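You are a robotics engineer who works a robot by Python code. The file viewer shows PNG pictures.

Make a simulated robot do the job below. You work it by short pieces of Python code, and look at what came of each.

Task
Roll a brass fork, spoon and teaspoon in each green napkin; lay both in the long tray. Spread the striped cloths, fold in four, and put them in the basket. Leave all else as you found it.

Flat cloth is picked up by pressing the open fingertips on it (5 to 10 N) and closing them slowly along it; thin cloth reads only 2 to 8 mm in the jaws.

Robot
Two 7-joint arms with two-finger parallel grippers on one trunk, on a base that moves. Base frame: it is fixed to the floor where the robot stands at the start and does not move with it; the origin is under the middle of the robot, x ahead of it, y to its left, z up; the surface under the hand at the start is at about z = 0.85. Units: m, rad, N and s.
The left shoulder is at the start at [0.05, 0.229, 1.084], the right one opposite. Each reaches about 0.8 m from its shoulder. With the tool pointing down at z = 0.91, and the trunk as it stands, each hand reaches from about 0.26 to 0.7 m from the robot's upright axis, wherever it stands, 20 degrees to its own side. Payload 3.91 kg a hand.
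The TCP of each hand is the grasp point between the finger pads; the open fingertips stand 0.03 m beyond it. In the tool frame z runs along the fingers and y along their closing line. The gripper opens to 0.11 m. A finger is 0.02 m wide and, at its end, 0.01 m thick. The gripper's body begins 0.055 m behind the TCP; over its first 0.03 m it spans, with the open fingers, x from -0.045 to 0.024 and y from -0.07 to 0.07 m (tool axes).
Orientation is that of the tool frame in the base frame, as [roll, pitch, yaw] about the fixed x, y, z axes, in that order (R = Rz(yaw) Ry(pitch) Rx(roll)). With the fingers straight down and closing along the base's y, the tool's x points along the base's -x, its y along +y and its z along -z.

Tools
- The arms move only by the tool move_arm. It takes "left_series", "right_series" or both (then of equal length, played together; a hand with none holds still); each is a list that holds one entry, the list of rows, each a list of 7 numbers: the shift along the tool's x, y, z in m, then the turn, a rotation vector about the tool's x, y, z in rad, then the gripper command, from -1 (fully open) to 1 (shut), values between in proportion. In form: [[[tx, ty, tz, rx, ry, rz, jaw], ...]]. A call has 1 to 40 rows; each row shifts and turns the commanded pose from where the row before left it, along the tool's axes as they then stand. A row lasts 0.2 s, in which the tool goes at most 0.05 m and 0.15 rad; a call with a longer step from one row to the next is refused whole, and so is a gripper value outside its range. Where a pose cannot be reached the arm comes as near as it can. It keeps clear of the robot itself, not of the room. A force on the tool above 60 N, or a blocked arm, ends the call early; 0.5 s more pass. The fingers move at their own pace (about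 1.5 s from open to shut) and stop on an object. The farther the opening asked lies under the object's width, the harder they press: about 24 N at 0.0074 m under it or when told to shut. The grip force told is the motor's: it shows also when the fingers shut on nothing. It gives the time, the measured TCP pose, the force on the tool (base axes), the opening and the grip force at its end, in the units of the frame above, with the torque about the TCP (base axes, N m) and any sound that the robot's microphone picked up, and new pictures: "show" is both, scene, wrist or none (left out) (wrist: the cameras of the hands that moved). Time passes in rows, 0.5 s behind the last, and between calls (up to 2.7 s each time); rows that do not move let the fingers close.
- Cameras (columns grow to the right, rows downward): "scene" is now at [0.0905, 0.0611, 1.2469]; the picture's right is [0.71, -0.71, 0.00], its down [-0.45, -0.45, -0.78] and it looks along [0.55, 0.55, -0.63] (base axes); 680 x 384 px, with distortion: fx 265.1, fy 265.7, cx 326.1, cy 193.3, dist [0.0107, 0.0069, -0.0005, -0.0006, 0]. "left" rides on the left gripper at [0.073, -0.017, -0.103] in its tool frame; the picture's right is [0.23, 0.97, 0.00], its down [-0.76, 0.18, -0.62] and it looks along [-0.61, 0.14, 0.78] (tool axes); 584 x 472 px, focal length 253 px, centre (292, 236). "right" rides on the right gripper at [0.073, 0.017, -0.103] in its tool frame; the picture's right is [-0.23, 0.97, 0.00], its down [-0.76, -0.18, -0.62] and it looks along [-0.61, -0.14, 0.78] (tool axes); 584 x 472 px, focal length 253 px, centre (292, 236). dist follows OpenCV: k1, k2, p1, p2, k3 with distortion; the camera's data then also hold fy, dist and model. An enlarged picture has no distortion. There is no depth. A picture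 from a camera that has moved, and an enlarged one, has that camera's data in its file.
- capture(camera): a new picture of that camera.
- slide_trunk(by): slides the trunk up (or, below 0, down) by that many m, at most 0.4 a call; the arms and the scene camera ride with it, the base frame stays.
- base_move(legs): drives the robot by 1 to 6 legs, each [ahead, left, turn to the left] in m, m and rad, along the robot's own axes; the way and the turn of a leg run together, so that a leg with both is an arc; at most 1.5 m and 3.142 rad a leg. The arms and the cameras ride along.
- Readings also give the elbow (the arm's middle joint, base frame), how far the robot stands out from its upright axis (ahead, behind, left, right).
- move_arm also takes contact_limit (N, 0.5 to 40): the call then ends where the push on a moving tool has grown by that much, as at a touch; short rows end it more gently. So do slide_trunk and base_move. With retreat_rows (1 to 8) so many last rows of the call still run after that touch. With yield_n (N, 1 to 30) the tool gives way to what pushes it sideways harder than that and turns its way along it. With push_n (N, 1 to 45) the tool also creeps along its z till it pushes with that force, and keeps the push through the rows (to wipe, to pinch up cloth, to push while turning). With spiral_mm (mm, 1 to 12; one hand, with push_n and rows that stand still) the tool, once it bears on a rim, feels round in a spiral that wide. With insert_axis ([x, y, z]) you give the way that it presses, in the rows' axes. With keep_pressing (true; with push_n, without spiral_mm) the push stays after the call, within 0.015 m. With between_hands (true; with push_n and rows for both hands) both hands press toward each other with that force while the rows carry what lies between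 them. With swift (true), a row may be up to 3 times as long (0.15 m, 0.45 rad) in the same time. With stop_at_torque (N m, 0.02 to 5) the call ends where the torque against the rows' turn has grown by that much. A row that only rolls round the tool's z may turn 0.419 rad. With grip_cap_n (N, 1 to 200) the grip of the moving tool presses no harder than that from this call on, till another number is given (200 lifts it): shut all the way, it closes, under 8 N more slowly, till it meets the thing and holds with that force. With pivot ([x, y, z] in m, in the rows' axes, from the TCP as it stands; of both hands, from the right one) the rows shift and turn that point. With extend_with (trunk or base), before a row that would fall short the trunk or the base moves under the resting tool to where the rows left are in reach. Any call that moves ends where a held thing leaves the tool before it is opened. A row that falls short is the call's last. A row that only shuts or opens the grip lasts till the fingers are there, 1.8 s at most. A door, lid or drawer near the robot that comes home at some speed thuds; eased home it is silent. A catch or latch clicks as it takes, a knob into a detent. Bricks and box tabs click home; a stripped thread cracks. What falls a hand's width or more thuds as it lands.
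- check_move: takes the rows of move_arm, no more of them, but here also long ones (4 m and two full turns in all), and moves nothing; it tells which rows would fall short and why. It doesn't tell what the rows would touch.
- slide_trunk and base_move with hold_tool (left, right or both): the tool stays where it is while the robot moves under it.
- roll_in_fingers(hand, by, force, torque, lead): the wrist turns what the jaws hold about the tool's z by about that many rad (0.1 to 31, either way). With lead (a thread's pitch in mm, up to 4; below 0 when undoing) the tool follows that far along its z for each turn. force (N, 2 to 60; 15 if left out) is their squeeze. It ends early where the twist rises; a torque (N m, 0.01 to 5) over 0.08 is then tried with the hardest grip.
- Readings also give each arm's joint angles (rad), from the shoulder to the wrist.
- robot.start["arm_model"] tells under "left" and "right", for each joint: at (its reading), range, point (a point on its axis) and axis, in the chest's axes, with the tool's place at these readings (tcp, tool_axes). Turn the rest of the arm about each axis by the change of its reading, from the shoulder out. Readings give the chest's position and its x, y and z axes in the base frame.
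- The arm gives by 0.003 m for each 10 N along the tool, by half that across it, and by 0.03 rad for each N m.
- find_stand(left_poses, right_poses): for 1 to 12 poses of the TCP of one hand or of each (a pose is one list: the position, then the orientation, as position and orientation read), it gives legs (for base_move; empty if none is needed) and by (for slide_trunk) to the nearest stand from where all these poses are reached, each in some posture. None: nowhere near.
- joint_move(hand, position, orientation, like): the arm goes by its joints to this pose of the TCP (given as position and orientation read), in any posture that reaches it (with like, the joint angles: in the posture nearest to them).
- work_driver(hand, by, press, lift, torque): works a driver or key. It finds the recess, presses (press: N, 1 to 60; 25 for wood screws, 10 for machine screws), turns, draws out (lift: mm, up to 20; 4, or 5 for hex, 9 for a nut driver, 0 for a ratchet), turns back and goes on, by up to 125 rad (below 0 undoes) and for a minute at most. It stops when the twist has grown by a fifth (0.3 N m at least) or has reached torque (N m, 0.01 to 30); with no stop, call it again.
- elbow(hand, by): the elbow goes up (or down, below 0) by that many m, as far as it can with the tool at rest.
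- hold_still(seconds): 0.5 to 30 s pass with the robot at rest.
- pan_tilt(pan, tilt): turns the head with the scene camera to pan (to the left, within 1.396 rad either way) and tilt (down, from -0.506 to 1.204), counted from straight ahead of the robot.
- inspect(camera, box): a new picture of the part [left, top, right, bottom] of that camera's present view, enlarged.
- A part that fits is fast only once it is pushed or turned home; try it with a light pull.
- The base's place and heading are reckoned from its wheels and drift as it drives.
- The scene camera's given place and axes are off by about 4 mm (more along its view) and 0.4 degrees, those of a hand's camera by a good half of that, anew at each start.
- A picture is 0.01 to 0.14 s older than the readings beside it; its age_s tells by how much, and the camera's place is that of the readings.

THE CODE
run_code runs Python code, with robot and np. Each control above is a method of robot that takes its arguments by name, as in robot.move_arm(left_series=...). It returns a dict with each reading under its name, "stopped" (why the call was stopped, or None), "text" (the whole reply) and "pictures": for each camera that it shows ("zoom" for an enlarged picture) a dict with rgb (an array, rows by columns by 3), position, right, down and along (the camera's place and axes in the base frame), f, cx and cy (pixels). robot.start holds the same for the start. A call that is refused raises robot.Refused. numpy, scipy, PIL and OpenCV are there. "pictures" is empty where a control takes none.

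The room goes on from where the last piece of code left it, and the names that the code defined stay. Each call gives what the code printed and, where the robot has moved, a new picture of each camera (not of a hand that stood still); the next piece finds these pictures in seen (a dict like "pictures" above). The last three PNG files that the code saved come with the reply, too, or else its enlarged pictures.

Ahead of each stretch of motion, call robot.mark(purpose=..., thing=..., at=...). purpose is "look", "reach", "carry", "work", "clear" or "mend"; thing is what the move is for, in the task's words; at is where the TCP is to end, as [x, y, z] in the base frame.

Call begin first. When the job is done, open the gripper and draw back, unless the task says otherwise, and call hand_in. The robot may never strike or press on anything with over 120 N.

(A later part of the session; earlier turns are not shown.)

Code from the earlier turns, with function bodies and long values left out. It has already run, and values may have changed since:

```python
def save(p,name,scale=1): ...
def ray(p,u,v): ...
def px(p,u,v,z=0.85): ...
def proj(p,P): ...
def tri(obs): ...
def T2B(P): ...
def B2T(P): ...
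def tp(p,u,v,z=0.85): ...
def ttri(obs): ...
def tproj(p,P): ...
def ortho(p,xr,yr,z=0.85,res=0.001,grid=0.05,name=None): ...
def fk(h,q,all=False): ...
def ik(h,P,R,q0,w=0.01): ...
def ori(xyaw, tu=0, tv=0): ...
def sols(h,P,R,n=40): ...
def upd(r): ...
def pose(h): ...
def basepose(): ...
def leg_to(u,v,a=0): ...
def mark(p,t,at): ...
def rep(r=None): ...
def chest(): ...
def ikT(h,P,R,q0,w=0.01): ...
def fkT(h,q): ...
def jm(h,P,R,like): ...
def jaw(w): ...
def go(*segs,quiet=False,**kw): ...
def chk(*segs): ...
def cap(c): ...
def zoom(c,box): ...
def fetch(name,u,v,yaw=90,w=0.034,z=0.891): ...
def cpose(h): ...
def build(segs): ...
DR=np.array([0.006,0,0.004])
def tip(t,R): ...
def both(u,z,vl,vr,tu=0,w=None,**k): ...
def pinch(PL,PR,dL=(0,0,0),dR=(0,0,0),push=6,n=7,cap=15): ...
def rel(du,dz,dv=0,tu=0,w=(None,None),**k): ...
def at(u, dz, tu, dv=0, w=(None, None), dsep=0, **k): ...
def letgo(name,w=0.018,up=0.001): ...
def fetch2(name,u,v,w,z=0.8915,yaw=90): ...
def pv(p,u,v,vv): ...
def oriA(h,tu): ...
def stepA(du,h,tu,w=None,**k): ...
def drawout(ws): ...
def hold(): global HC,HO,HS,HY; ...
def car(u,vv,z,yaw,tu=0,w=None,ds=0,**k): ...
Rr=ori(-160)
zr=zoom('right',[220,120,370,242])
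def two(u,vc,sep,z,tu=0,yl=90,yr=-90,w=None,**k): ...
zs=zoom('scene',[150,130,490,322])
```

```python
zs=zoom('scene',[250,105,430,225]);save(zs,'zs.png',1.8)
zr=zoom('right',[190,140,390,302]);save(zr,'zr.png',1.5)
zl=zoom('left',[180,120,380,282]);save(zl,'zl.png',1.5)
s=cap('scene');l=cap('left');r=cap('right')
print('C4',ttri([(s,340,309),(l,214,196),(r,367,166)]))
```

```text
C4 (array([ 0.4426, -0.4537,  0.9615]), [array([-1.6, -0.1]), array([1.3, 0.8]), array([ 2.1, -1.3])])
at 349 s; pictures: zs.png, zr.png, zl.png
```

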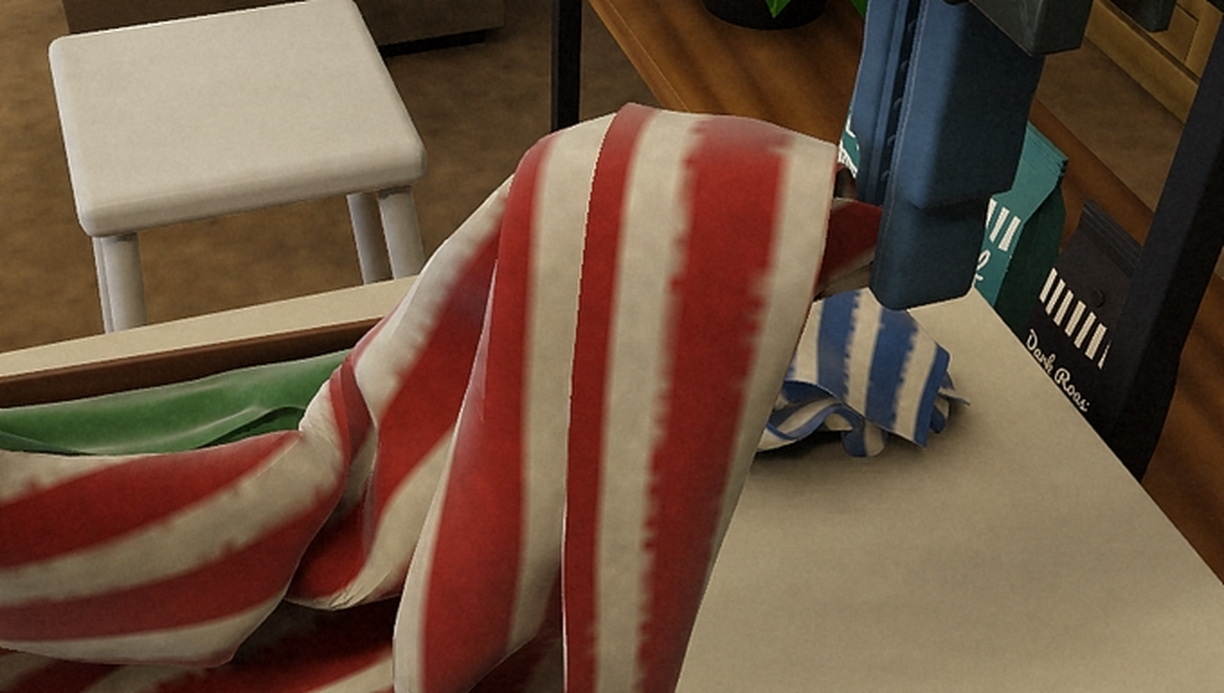

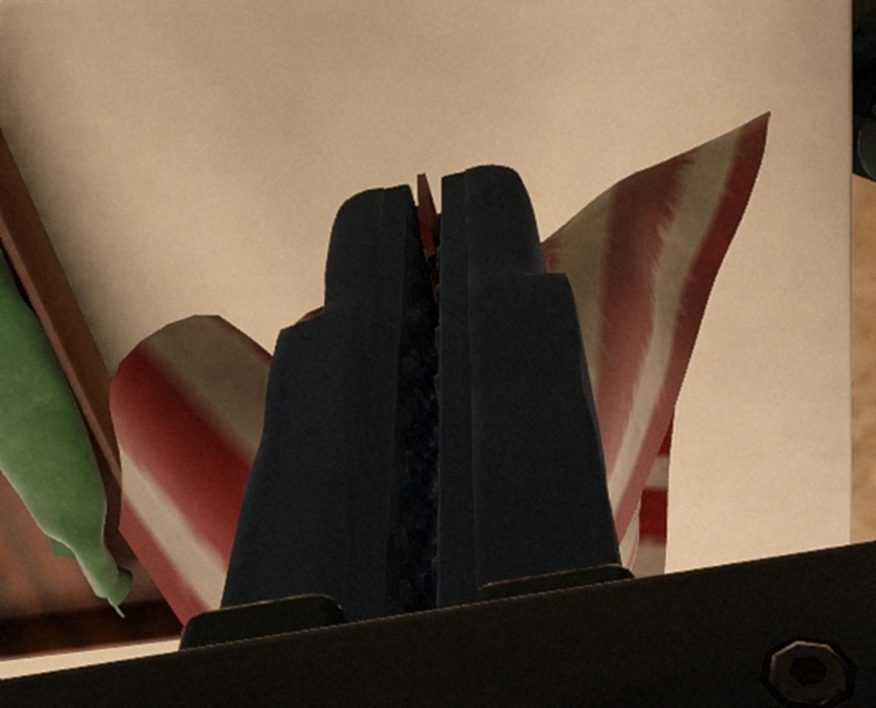

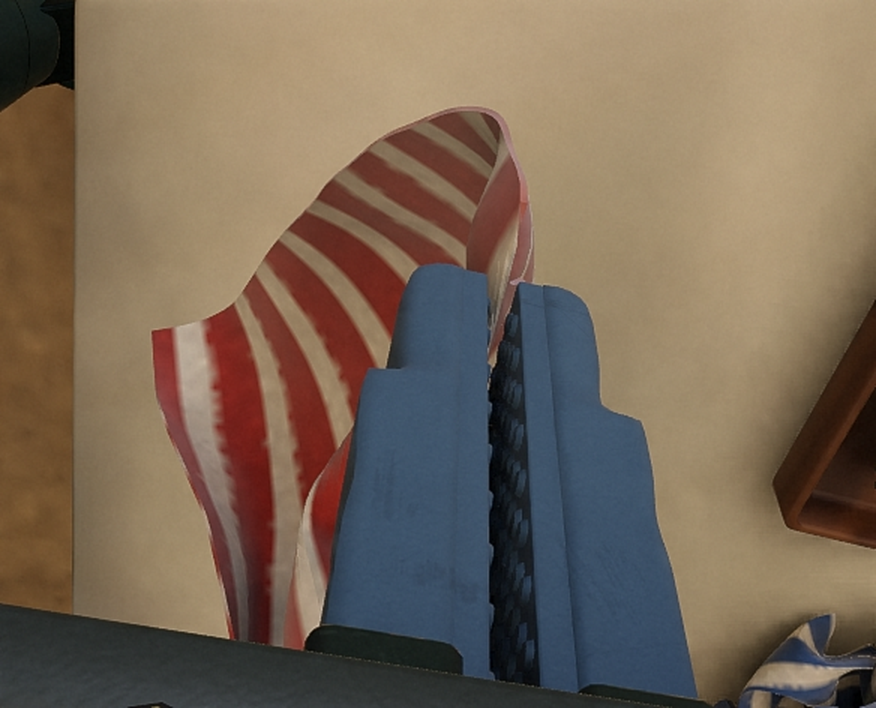

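```python
go(two(0.53,-0.42,0.272,1.17,0,n=4),contact_limit=3)
zs=zoom('scene',[130,120,470,322]);save(zs,'zs.png',1.6)
```

```text
left [ 0.5307 -0.2848  1.1993] xyaw 90 z [ 0.  0. -1.] w 0.003 g 6.0 F [-0.2 -0.3  0.1] q [ 1.9   0.54 -1.36  2.    2.   -1.79 -0.03]
right [ 0.5363 -0.5556  1.2039] xyaw -90 z [ 0.  0. -1.] w 0.0026 g 24.4 F [-0.1  0.  -0.9] q [ 1.97  0.9  -1.42  2.08  2.03 -1.84 -0.3 ]
  > left joints allow a turn about the tool's z of: [2.967, -3.84]
  > right joints allow a turn about the tool's z of: [3.491, -2.793]
at 350 s; pictures: scene, right, left, zs.png
```

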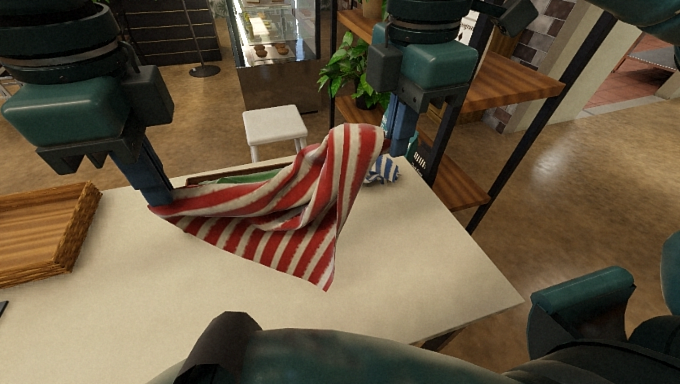

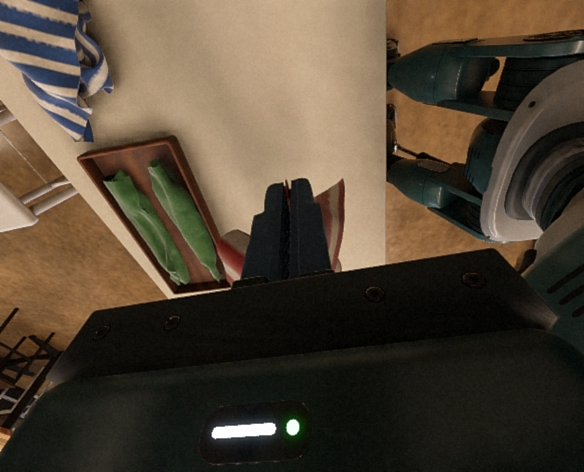

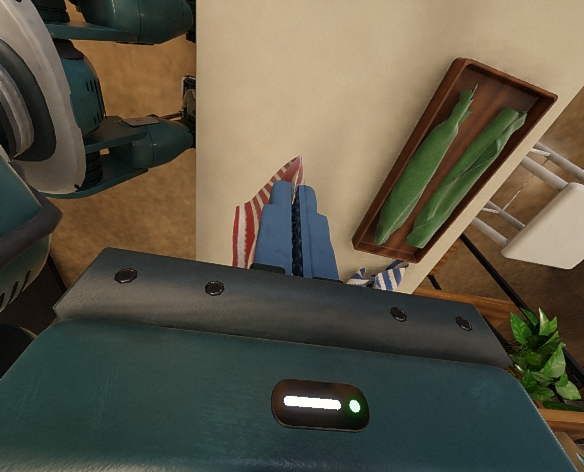

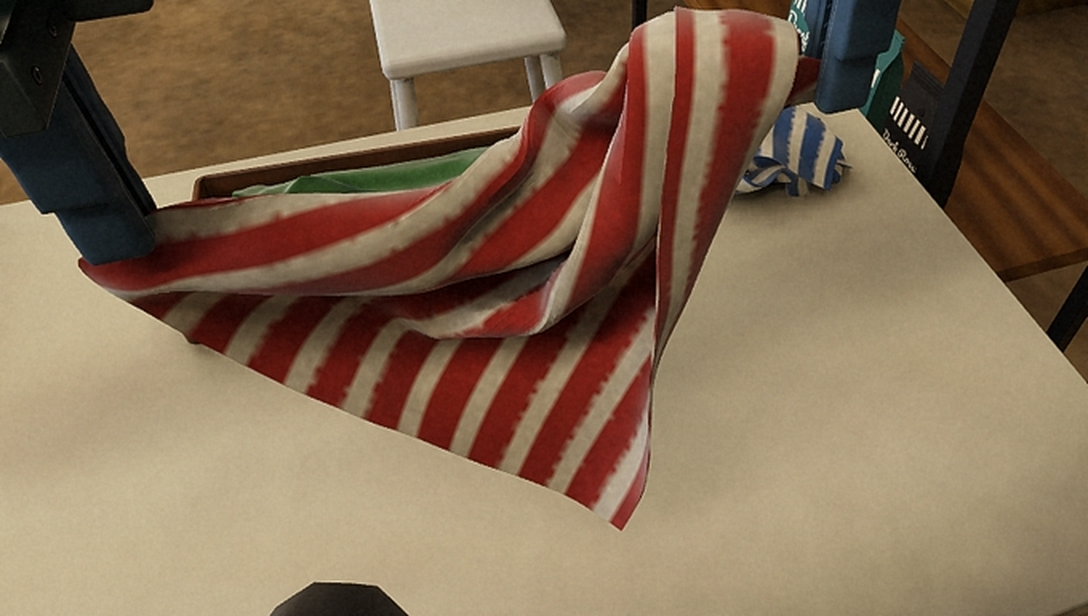

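```python
for u,z,tu in ((0.62,1.17,70),(0.65,1.17,85),(0.66,1.2,95),(0.68,1.2,105)):
    print(u,z,tu);chk(two(0.58,-0.39,0.265,z,tu/2,n=6),two(u,-0.37,0.26,z,tu,n=6))
```

```text
0.62 1.17 70
12 left hand would fall short: row 10, 11, 12 (row 10: joint 4 at its end (1 is at the shoulder); short by 0.004 m and 0.07 rad; the last pose is in reach with the trunk moved by -0.1 m; with extend_with the robot looks for a place from which the rows are in reach)
right hand would fall short: row 10, 11, 12 (row 10: joint 4 at its end (1 is at the shoulder); short by 0.005 m and 0.087 rad; the last pose is in reach with the trunk moved by -0.1 m; with extend_with the robot looks for a place from which the rows are in reach)
0.65 1.17 85
12 left hand would fall short: row 8, 9, 10, 11, 12 (row 8: joint 4 at its end (1 is at the shoulder); short by 0.003 m and 0.035 rad; the last pose is in reach with the trunk moved by 0.05 m; with extend_with the robot looks for a place from which the rows are in reach)
right hand would fall short: row 8, 9, 10, 11, 12 (row 8: joint 4 at its end (1 is at the shoulder); short by 0.009 m and 0.105 rad; the last pose is in reach with the trunk moved by 0.05 m; with extend_with the robot looks for a place from which the rows are in reach)
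0.66 1.2 95
12 left hand would fall short: row 8, 9, 10, 11, 12 (row 8: joint 4 at its end (1 is at the shoulder); short by 0.008 m and 0.087 rad; another posture of the arm reaches the last pose; with extend_with the robot looks for a place from which the rows are in reach)
right hand would fall short: row 7, 8, 9, 10, 11, 12 (row 7: joint 4 at its end (1 is at the shoulder); short by 0.005 m and 0.07 rad; another posture of the arm reaches the last pose; with extend_with the robot looks for a place from which the rows are in reach)
0.68 1.2 105
14 left hand would fall short: row 8, 9, 10, 11, 12, 13, 14 (row 8: joint 4 at its end (1 is at the shoulder); short by 0.006 m and 0.07 rad; another posture of the arm reaches the last pose; with extend_with the robot looks for a place from which the rows are in reach)
right hand would fall short: row 7, 8, 9, 10, 11, 12, 13, 14 (row 7: joint 4 at its end (1 is at the shoulder); short by 0.002 m and 0.07 rad; another posture of the arm reaches the last pose; with extend_with the robot looks for a place from which the rows are in reach)
at 351 s; pictures: scene
```

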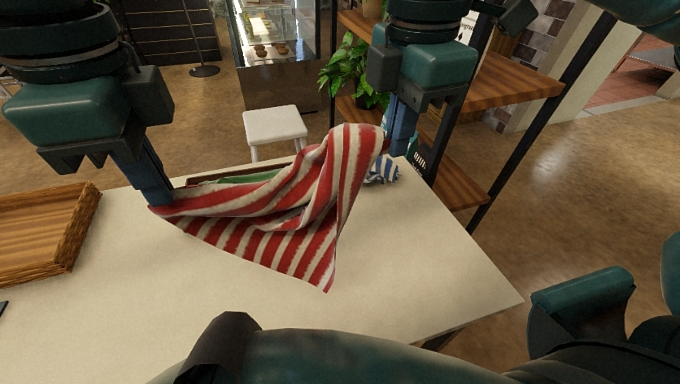

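```python
for u,z,tu in ((0.72,1.24,80),(0.75,1.26,95),(0.75,1.3,110)):
    print(u,z,tu);chk(two(0.66,-0.39,0.265,1.2,tu/2,n=6),two(u,-0.37,0.26,z,tu,n=6))
```

```text
0.72 1.24 80
12 every row is in reach
0.75 1.26 95
12 every row is in reach
0.75 1.3 110
14 every row is in reach
at 351 s; pictures: scene
```

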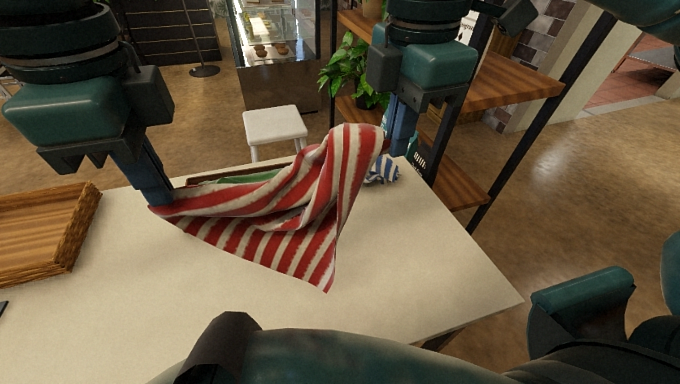

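```python
mark('work','red striped cloth',(0.72,-0.24,1.26))
go(two(0.66,-0.39,0.265,1.2,47,n=6),two(0.745,-0.37,0.26,1.26,95,n=6),dict(L=(None,),R=(None,),n=2))
s=cap('scene');save(s,'s.png',2)
```

```text
left [ 0.7158 -0.2406  1.2565] xyaw 90 z [ 1.   -0.    0.08] w 0.0026 g 5.9 F [-1.1 -1.  -0.5] q [ 1.82  0.73 -1.77  2.24  0.03 -1.5   0.15]
right [ 0.7213 -0.5014  1.2614] xyaw -90 z [ 1.   -0.    0.09] w 0.0026 g 23.8 F [-0.1  0.1 -0.9] q [ 1.78  0.76 -1.72  2.23  0.02 -1.46  0.11]
  > left joints allow a turn about the tool's z of: [3.84, -4.538]
  > right joints allow a turn about the tool's z of: [4.538, -3.84]
at 354 s; pictures: scene, right, left, s.png
```

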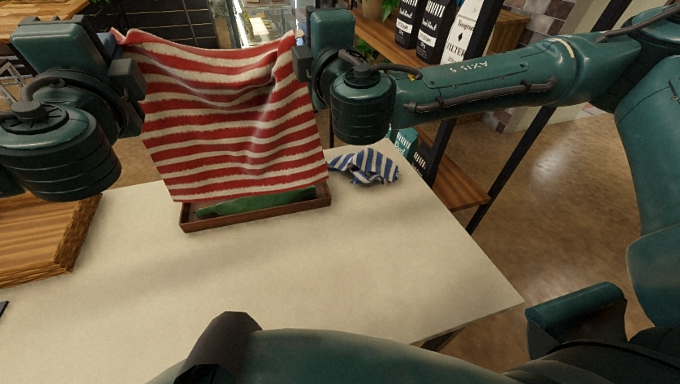

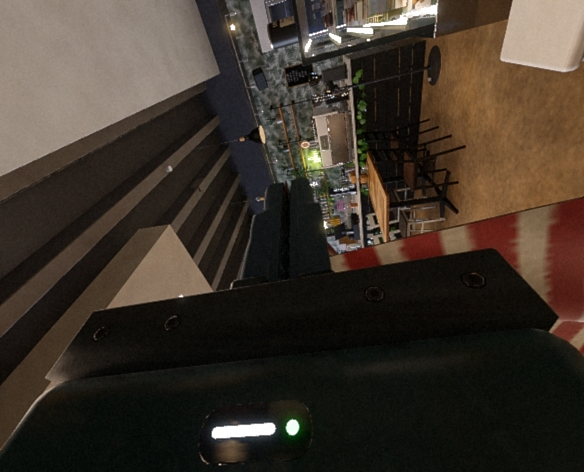

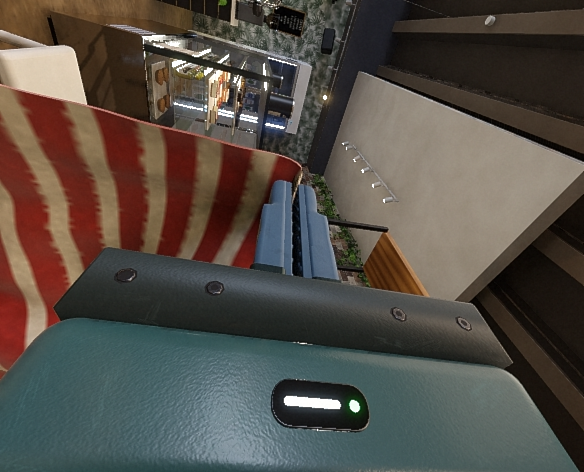

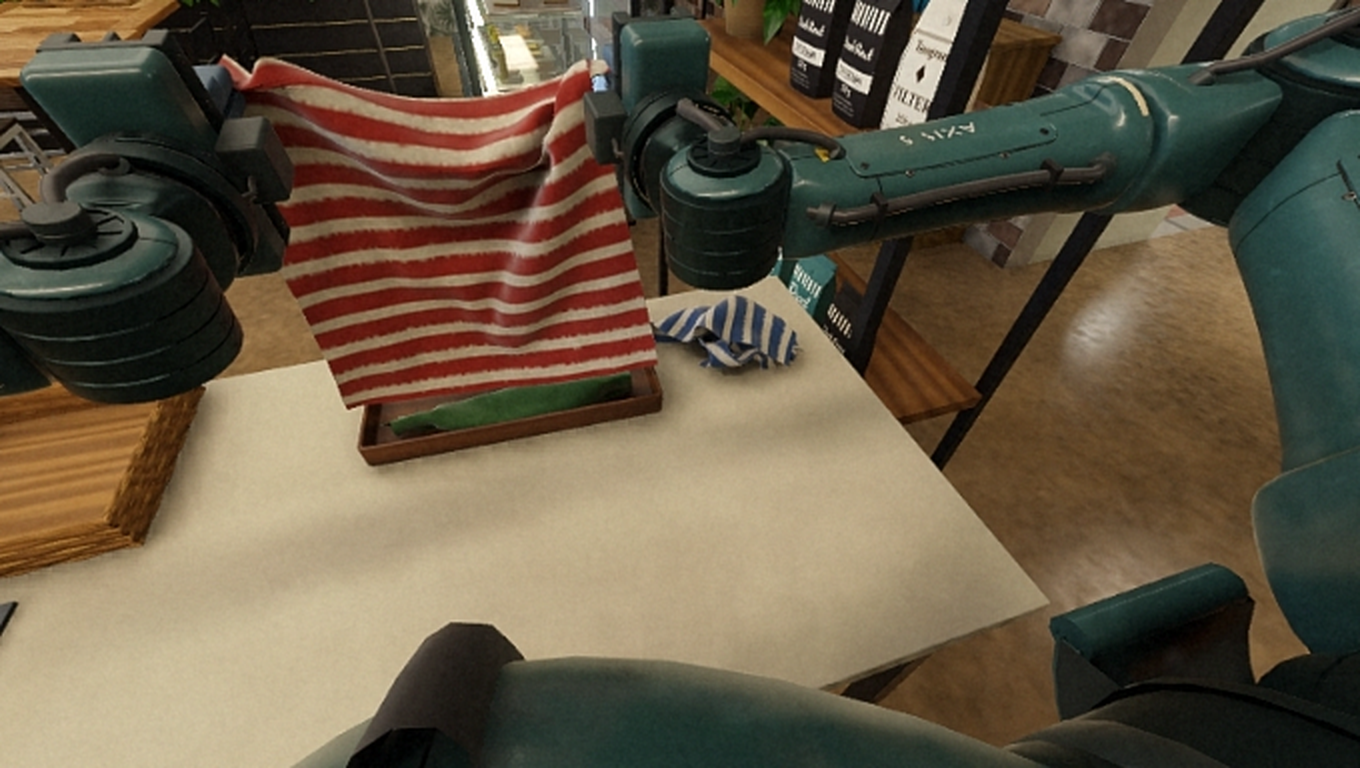

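```python
def pu(p,c,r,u):
    a=tp(p,c,r,0.85);b=tp(p,c,r,1.0);return a+(b-a)*(u-a[0])/(b[0]-a[0])
for u in (0.735,0.755,0.775):
    A=pu(s,174,204,u);B=pu(s,328.5,181.5,u);print(u,A,B,np.linalg.norm(A-B))
hem=[(111,29),(126,38),(130,29),(160,36),(200,45),(240,49),(270,43),(293,30),(302,33)]
P=np.array([pu(s,c,r_,0.752) for c,r_ in hem]);print(P,np.linalg.norm(np.diff(P,axis=0),axis=1).sum())
zs=zoom('scene',[90,10,340,220]);save(zs,'zs.png',2)
```

```text
0.735 [ 0.735  -0.2025  0.974 ] [ 0.735  -0.5311  0.9443] 0.32991111917952953
0.755 [ 0.755  -0.194   0.9555] [ 0.755  -0.5376  0.9244] 0.3450710709430704
0.775 [ 0.775  -0.1854  0.937 ] [ 0.775  -0.5442  0.9045] 0.3602310227066113
[[ 0.752  -0.2442  1.2748]
 [ 0.752  -0.2556  1.2641]
 [ 0.752  -0.2649  1.2737]
 [ 0.752  -0.2959  1.2637]
 [ 0.752  -0.3418  1.2492]
 [ 0.752  -0.3952  1.2394]
 [ 0.752  -0.4409  1.2437]
 [ 0.752  -0.478   1.2582]
 [ 0.752  -0.4917  1.2532]] 0.26426187590314343
at 357 s; pictures: zs.png
```

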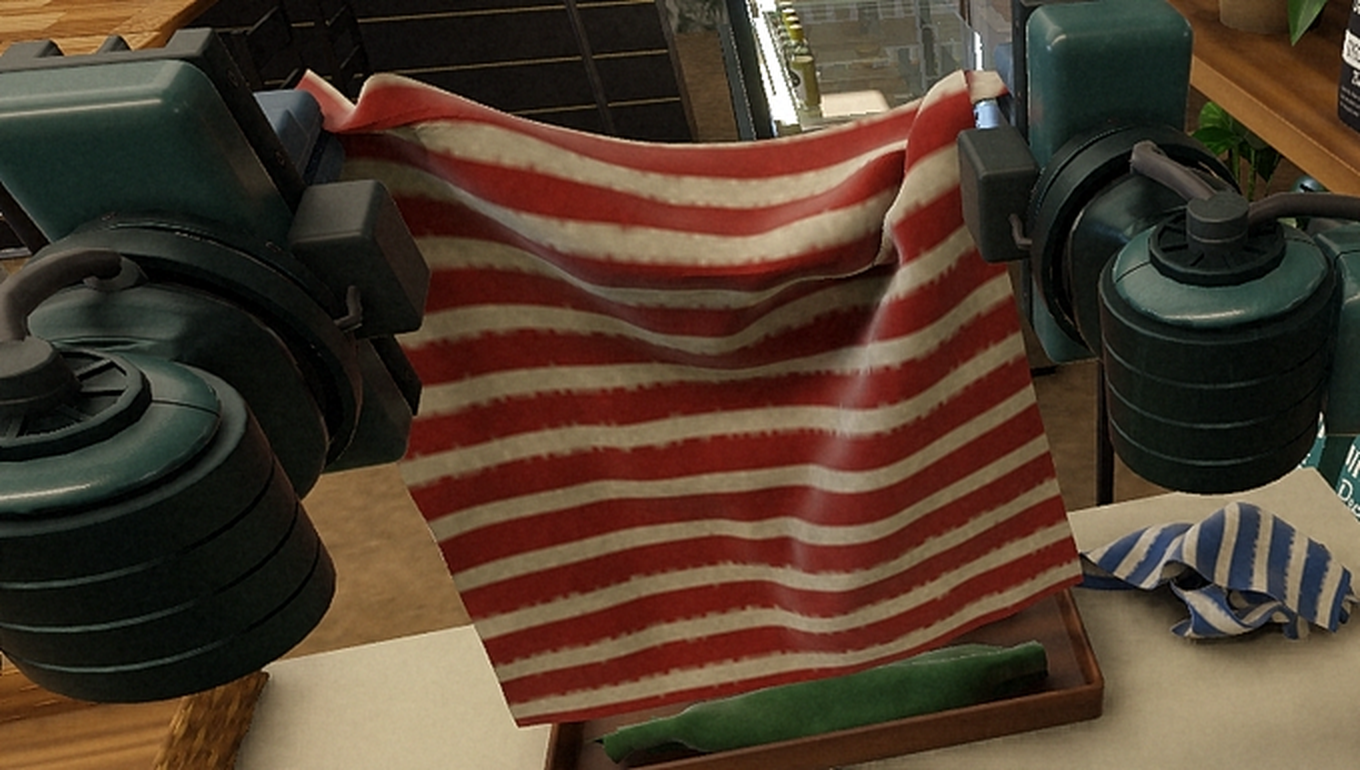

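```python
print('tray foot',tp(s,186,232.5,0.85),tp(s,330,205.5,0.85),'rim',tp(s,180,224,0.88),'basket',tp(s,72,272,0.85),tp(s,53,268,0.905))
def lay(u,vc,sep,z,tu=0,dl=(0,0,0),w=None,off=(0,0,0),**k):
    Rl,Rr=ori(90,tu),ori(-90,tu);o=np.array(off)
    return dict(L=(tip(np.array((u,vc+sep/2,z))+dl+o,Rl),Rl,w),R=(tip(np.array((u,vc-sep/2,z))+o,Rr)+DR,Rr,w),**k)
bp=basepose();off=(bp[0]-0.15,bp[1]+0.15,0)
for tu0 in (-10,-25):
    chk(lay(0.60,-0.15,0.29,1.22,40,off=off,n=7),lay(0.45,-0.15,0.30,1.21,0,off=off,n=6),lay(0.365,-0.15,0.30,1.19,tu0,off=off,n=3),lay(0.365,-0.15,0.30,1.07,tu0,off=off,n=3),lay(0.46,-0.15,0.30,1.05,tu0,off=off,n=3),lay(0.56,-0.15,0.30,0.98,-10,off=off,n=3),lay(0.65,-0.15,0.3,0.90,0,off=off,n=3),lay(0.725,-0.15,0.3,0.857,12,off=off,n=3),lay(0.40,-0.15,0.31,0.85,0,off=off,n=9))
```

```text
tray foot [ 0.7619 -0.1799  0.85  ] [ 0.7408 -0.5378  0.85  ] rim [ 0.7654 -0.1773  0.88  ] basket [0.7255 0.0415 0.85  ] [0.7015 0.0326 0.905 ]
41 every row is in reach
41 every row is in reach
at 357 s; pictures: scene
```

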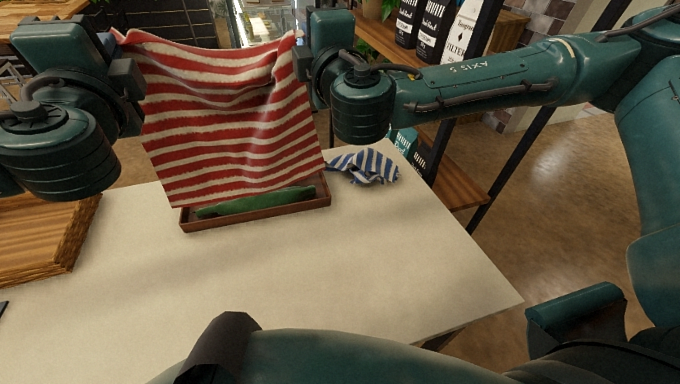

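```python
mark('carry','red striped cloth',(0.46,-0.02,1.22))
go(lay(0.64,-0.366,0.28,1.235,47,dl=(0,0,-0.01),n=6),lay(0.50,-0.366,0.298,1.215,0,dl=(0,0,-0.025),n=6))
r=upd(robot.base_move(legs=[leg_to(0.15,-0.17)]));print(basepose(),r['stopped'])
r=upd(robot.pan_tilt(pan=0.0,tilt=0.72));rep(r)
```

```text
left [ 0.4984 -0.2171  1.2211] xyaw 90 z [ 0.   -0.01 -1.  ] w 0.0026 g 5.9 F [ 0.  -3.3  0.1] q [ 2.02  0.78 -1.36  2.14  2.14 -1.81 -0.1 ]
right [ 0.5048 -0.5136  1.2496] xyaw -90 z [-0.  0. -1.] w 0.0026 g 24.2 F [ 0.1  2.8 -1.1] q [ 2.09  0.76 -1.38  2.05  2.19 -1.85 -0.15]
  > left joints allow a turn about the tool's z of: [2.967, -3.665]
  > right joints allow a turn about the tool's z of: [3.665, -2.967]
[ 0.1523 -0.1709 -0.0001] None
left [ 0.4558 -0.0211  1.2208] xyaw 90 z [ 0. -0. -1.] w 0.0026 g 4.4 F [-0.3 -2.8  0.1] q [ 2.02  0.78 -1.36  2.14  2.14 -1.81 -0.1 ]
right [ 0.4625 -0.3164  1.2498] xyaw -90 z [-0.  0. -1.] w 0.0026 g 23.8 F [-0.3  2.6 -1.2] q [ 2.09  0.76 -1.38  2.05  2.19 -1.85 -0.15]
at 364 s; pictures: scene, right, left
```

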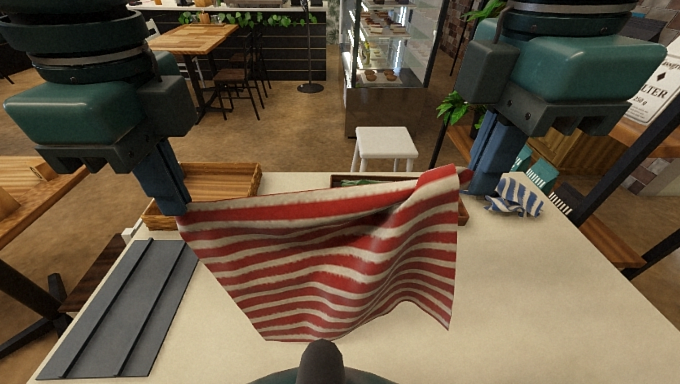

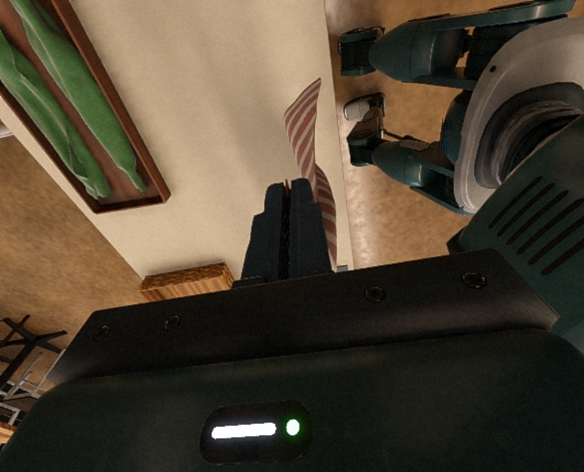

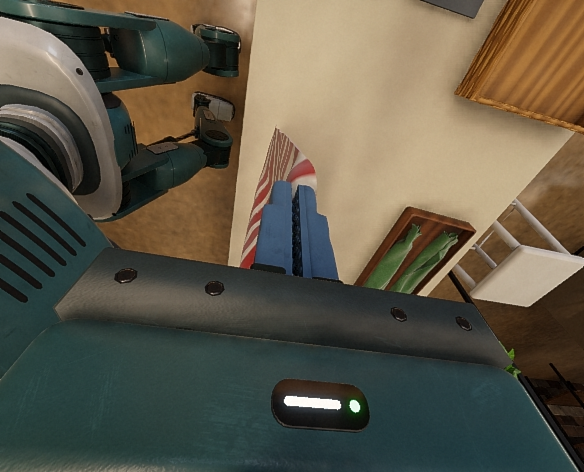

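```python
s=cap('scene');l=cap('left');r=cap('right')
print('edge',tp(l,256,5,0.85),tp(l,232,240,0.85),tp(r,325,5,0.85),tp(r,345,240,0.85))
print('tray L',tp(l,408,207,0.88),tp(l,365,280,0.88),'R',tp(r,168,202,0.88),tp(r,60,15,0.88))
print('bottom R',ttri([(s,448,330),(r,320,79)]),'bottom L',ttri([(s,264,340),(l,276,128)]))
zs=zoom('scene',[380,140,520,230]);save(zs,'zs.png',1.5)
zs2=zoom('scene',[140,165,280,255]);save(zs2,'zs2.png',1.2)
```

```text
edge [0.3829 0.0708 0.85  ] [ 0.3856 -0.3622  0.85  ] [ 0.3888 -0.4087  0.85  ] [0.4047 0.0491 0.85  ]
tray L [ 0.7339 -0.1648  0.88  ] [ 0.738  -0.3934  0.88  ] R [ 0.7689 -0.172   0.88  ] [ 0.7567 -0.4817  0.88  ]
bottom R (array([ 0.4197, -0.3391,  0.9933]), [array([-0.7, -0.7]), array([ 0.6, -0.9])]) bottom L (array([ 0.4391, -0.0661,  0.9048]), [array([ 0.6, -0.8]), array([-0.6, -0.8])])
at 365 s; pictures: zs.png, zs2.png
```

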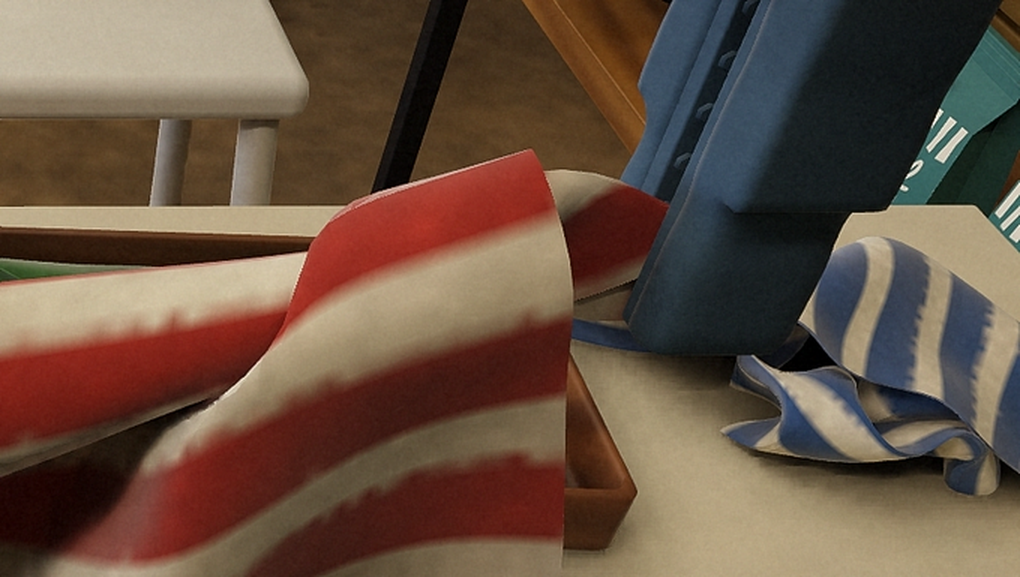

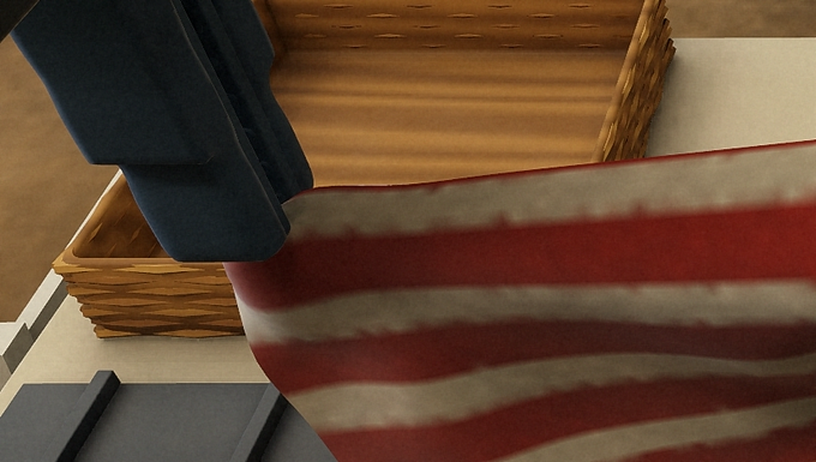

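```python
def lr(pl,pr,tl=0,tr=0,w=None,yl=90,yr=-90,**k):
    Rl,Rr=ori(yl,tl),ori(yr,tr)
    return dict(L=(tip(pl,Rl),Rl,w),R=(tip(pr,Rr)+DR,Rr,w),**k)
mark('work','red striped cloth',(0.70,-0.02,0.88))
segs=[lr((0.40,-0.027,1.19),(0.40,-0.307,1.215),-5,0,n=3),lr((0.36,-0.03,1.165),(0.362,-0.302,1.19),-10,-3,n=3),lr((0.36,-0.03,1.07),(0.365,-0.302,1.08),-10,-3,n=4),
 lr((0.45,-0.03,1.03),(0.46,-0.302,1.03),-5,10,n=5),lr((0.55,-0.03,0.965),(0.56,-0.302,0.965),0,28,n=6),lr((0.63,-0.03,0.905),(0.635,-0.302,0.915),3,42,n=6)]
r=chk(*segs)
if 'every row' in r['text']:
    go(*segs)
    s=cap('scene');save(s,'s.png',2)
```

```text
27 right hand would fall short: row 10 (row 10: joint 4 at its end (1 is at the shoulder); short by 0.01 m and 0.0 rad; another posture of the arm reaches the last pose; with extend_with the robot looks for a place from which the rows are in reach)
at 365 s; pictures: scene
```

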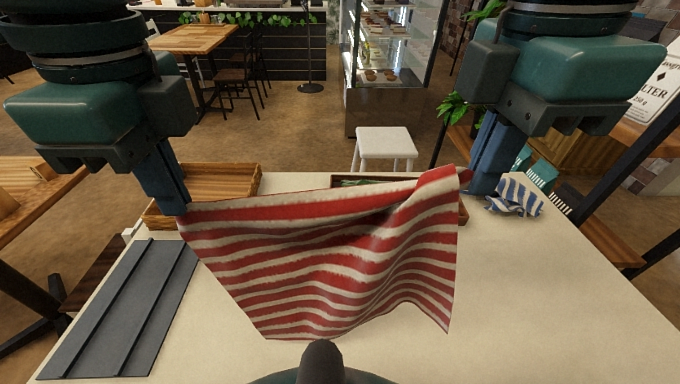

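```python
segs=[lr((0.40,-0.027,1.19),(0.40,-0.307,1.215),-5,-3,n=3),lr((0.36,-0.03,1.165),(0.362,-0.302,1.19),-10,-8,n=3),lr((0.36,-0.03,1.07),(0.367,-0.302,1.08),-10,-10,n=4),
 lr((0.45,-0.03,1.03),(0.46,-0.302,1.03),-5,6,n=5),lr((0.55,-0.03,0.965),(0.56,-0.302,0.965),0,26,n=6),lr((0.63,-0.03,0.905),(0.635,-0.302,0.915),3,42,n=6)]
r=chk(*segs)
if 'every row' in r['text']:
    go(*segs)
    s=cap('scene');save(s,'s.png',2)
```

```text
27 every row is in reach
left [ 0.6282 -0.0298  0.9347] xyaw 90 z [ 0.05  0.   -1.  ] w 0.0026 g 4.5 F [-0.4 -0.3  0.2] q [ 1.49  0.6  -1.77  1.67  1.43 -1.32 -0.47]
right [ 0.6214 -0.3025  0.9412] xyaw -90 z [ 0.67  0.   -0.74] w 0.0026 g 24.3 F [-0.4 -0.  -0.5] q [ 1.5   0.68 -1.99  2.1   0.49 -1.25  0.19]
  > left joints allow a turn about the tool's z of: [2.443, -3.491]
  > right joints allow a turn about the tool's z of: [4.189, -3.665]
at 371 s; pictures: scene, right, left, s.png
```

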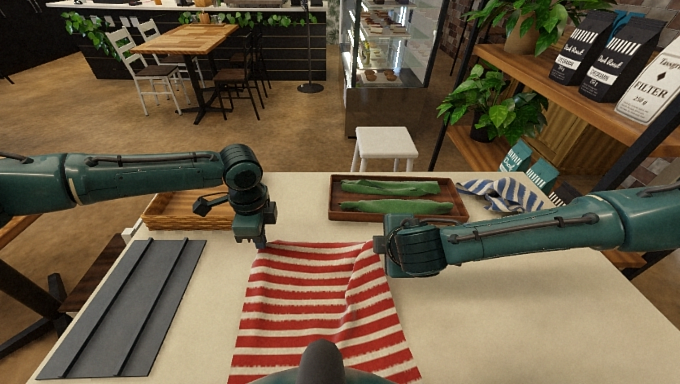

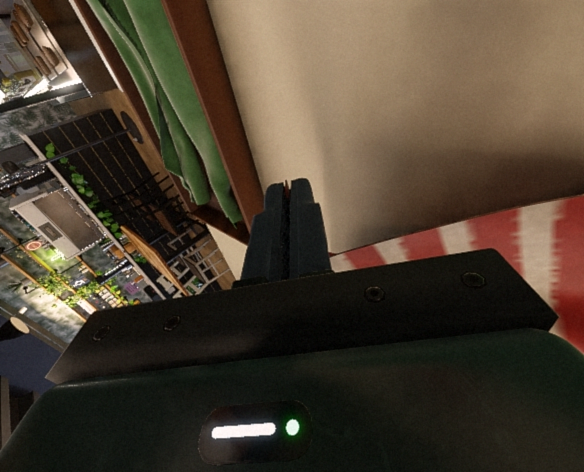

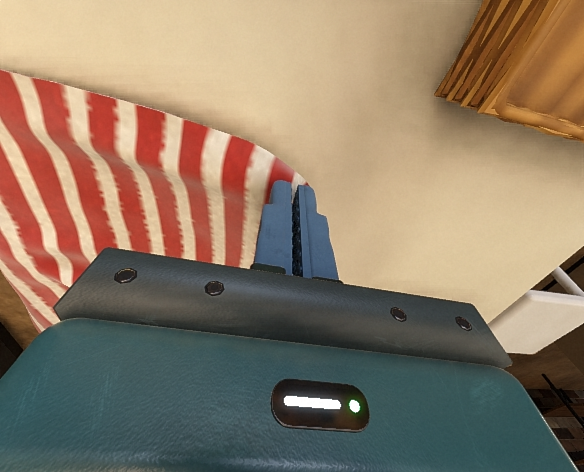

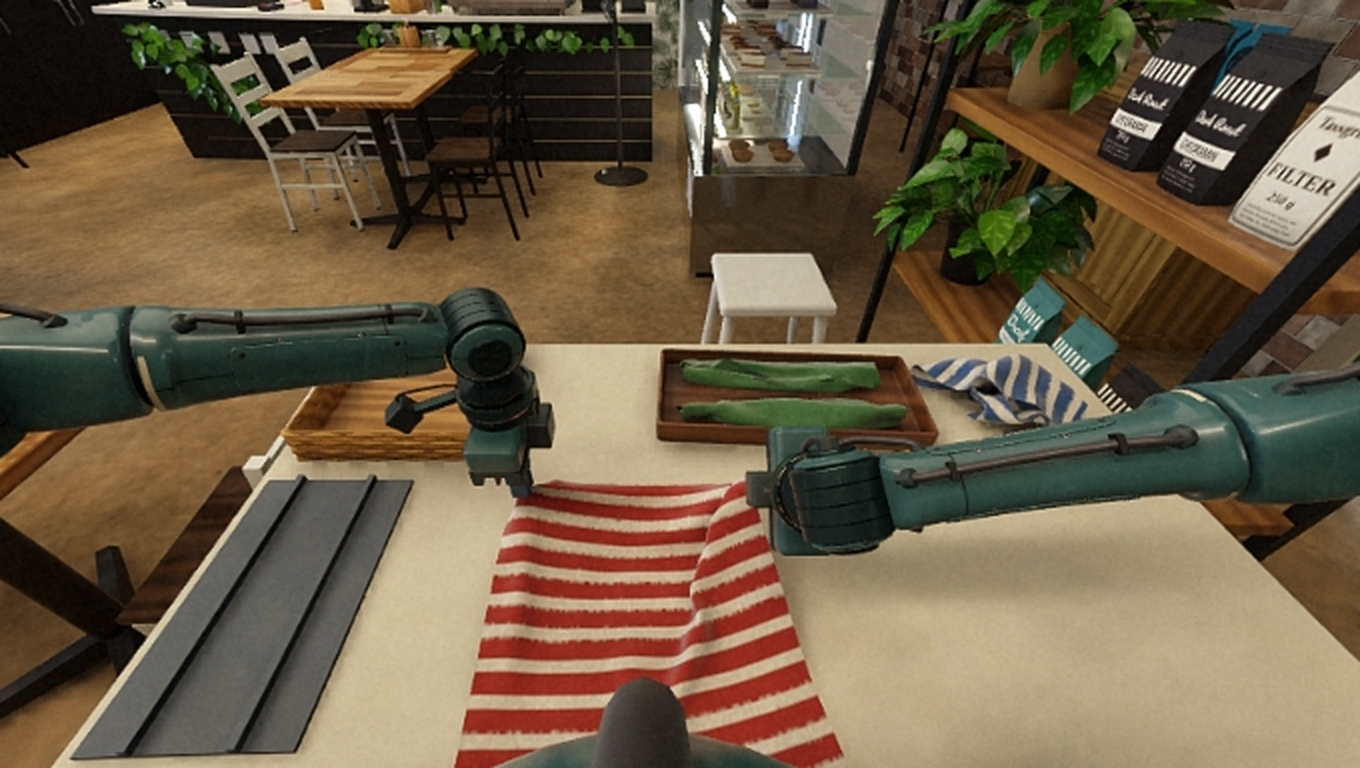

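```python
go(lr((0.692,-0.024,0.866),(0.695,-0.306,0.893),0,48,n=6),quiet=True)
mark('clear','red striped cloth',(0.70,-0.34,0.95))
Rr=ori(-90,40)
go(dict(R=(None,None,0.03),n=3),dict(R=(tip((0.695,-0.335,0.91),ori(-90,46))+DR,ori(-90,46),0.03),n=2),dict(R=(tip((0.70,-0.36,0.945),ori(-90,20))+DR,ori(-90,20),0.03),n=4))
r=upd(robot.pan_tilt(pan=0.0,tilt=0.84))
s=cap('scene');zs=zoom('scene',[200,170,480,384]);save(zs,'zs.png',2)
```

```text
left [ 0.6914 -0.0231  0.8962] xyaw 90 z [ 0. -0. -1.] w 0.0026 g 5.8 F [-0.6 -0.3  1.1] q [ 1.41  0.45 -1.76  1.26  1.51 -1.28 -0.73]
right [ 0.6953 -0.3602  0.9776] xyaw -90 z [ 0.35  0.   -0.94] w 0.0296 g 0.0 F [ 0.1 -0.4 -0.8] q [ 1.7   0.7  -1.96  1.68  1.31 -1.06 -0.49]
  > right joints allow a turn about the tool's z of: [3.491, -2.443]
at 377 s; pictures: scene, right, left, zs.png
```

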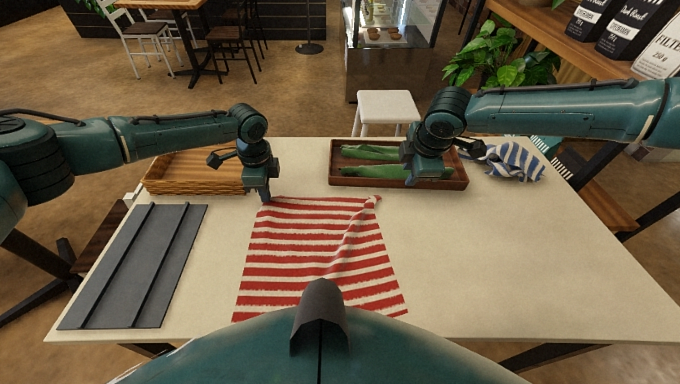

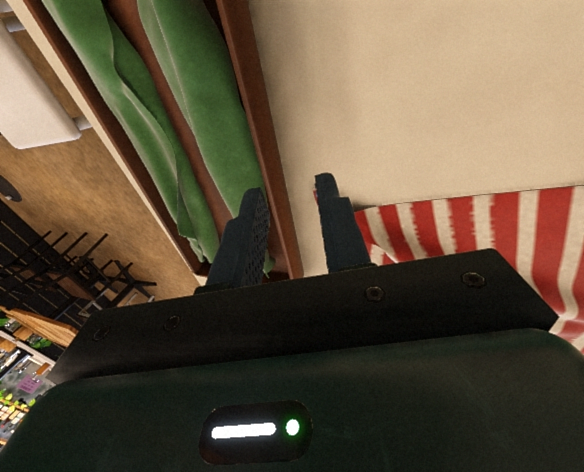

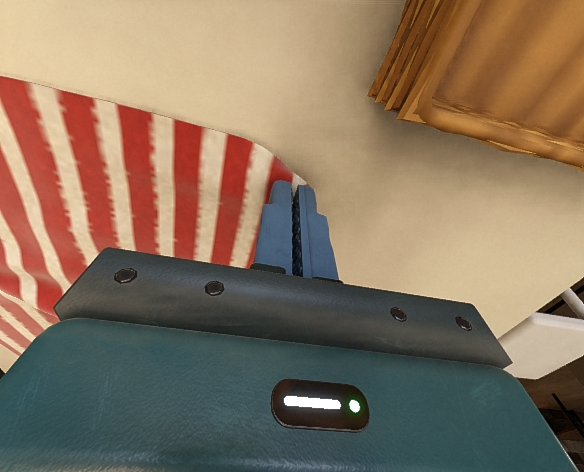

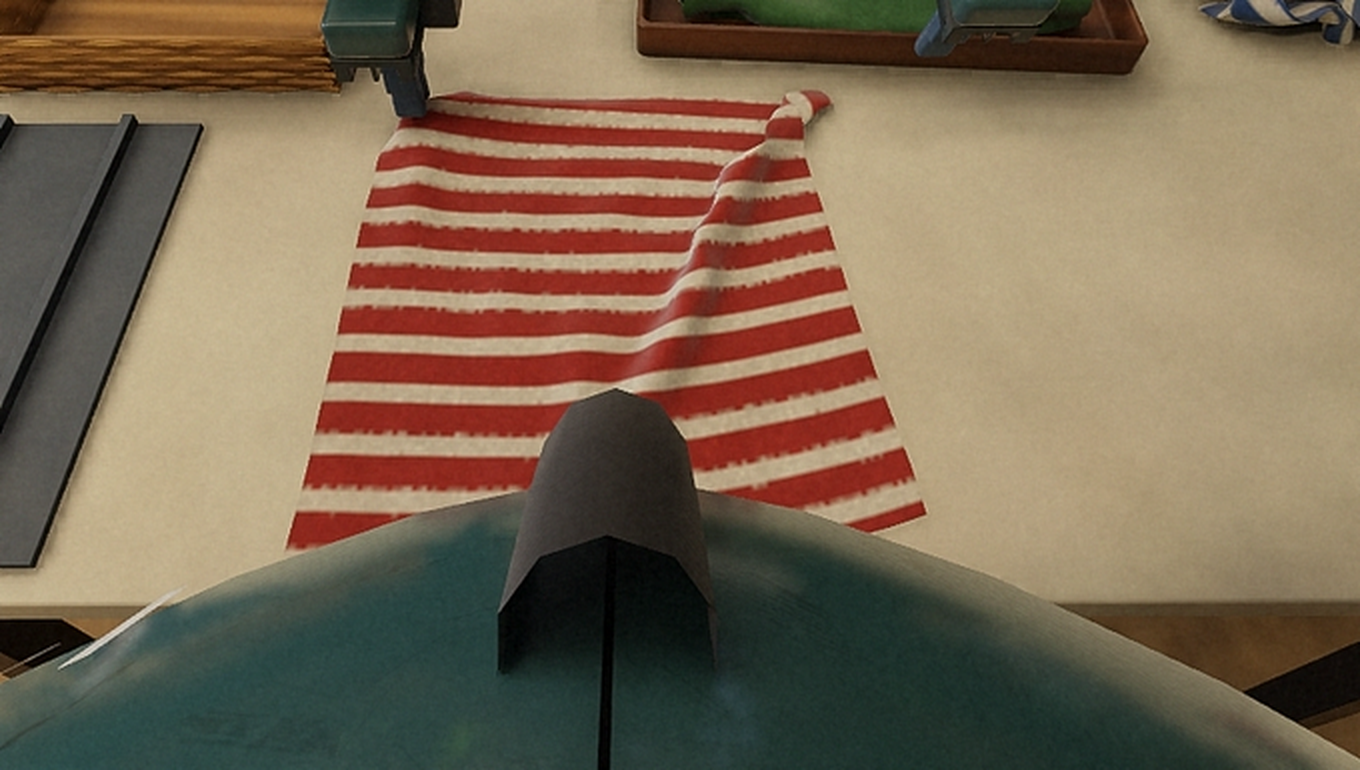

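```python
zc=zoom('scene',[340,185,400,225]);save(zc,'zc.png',1.8)
zr=zoom('right',[290,150,450,280]);save(zr,'zr.png',1.5)
o=ortho(zs,(0.38,0.78),(-0.40,0.08),z=0.852,res=0.0005,name='o.png')
```

```text
at 377 s; pictures: zc.png, zr.png, o.png
```

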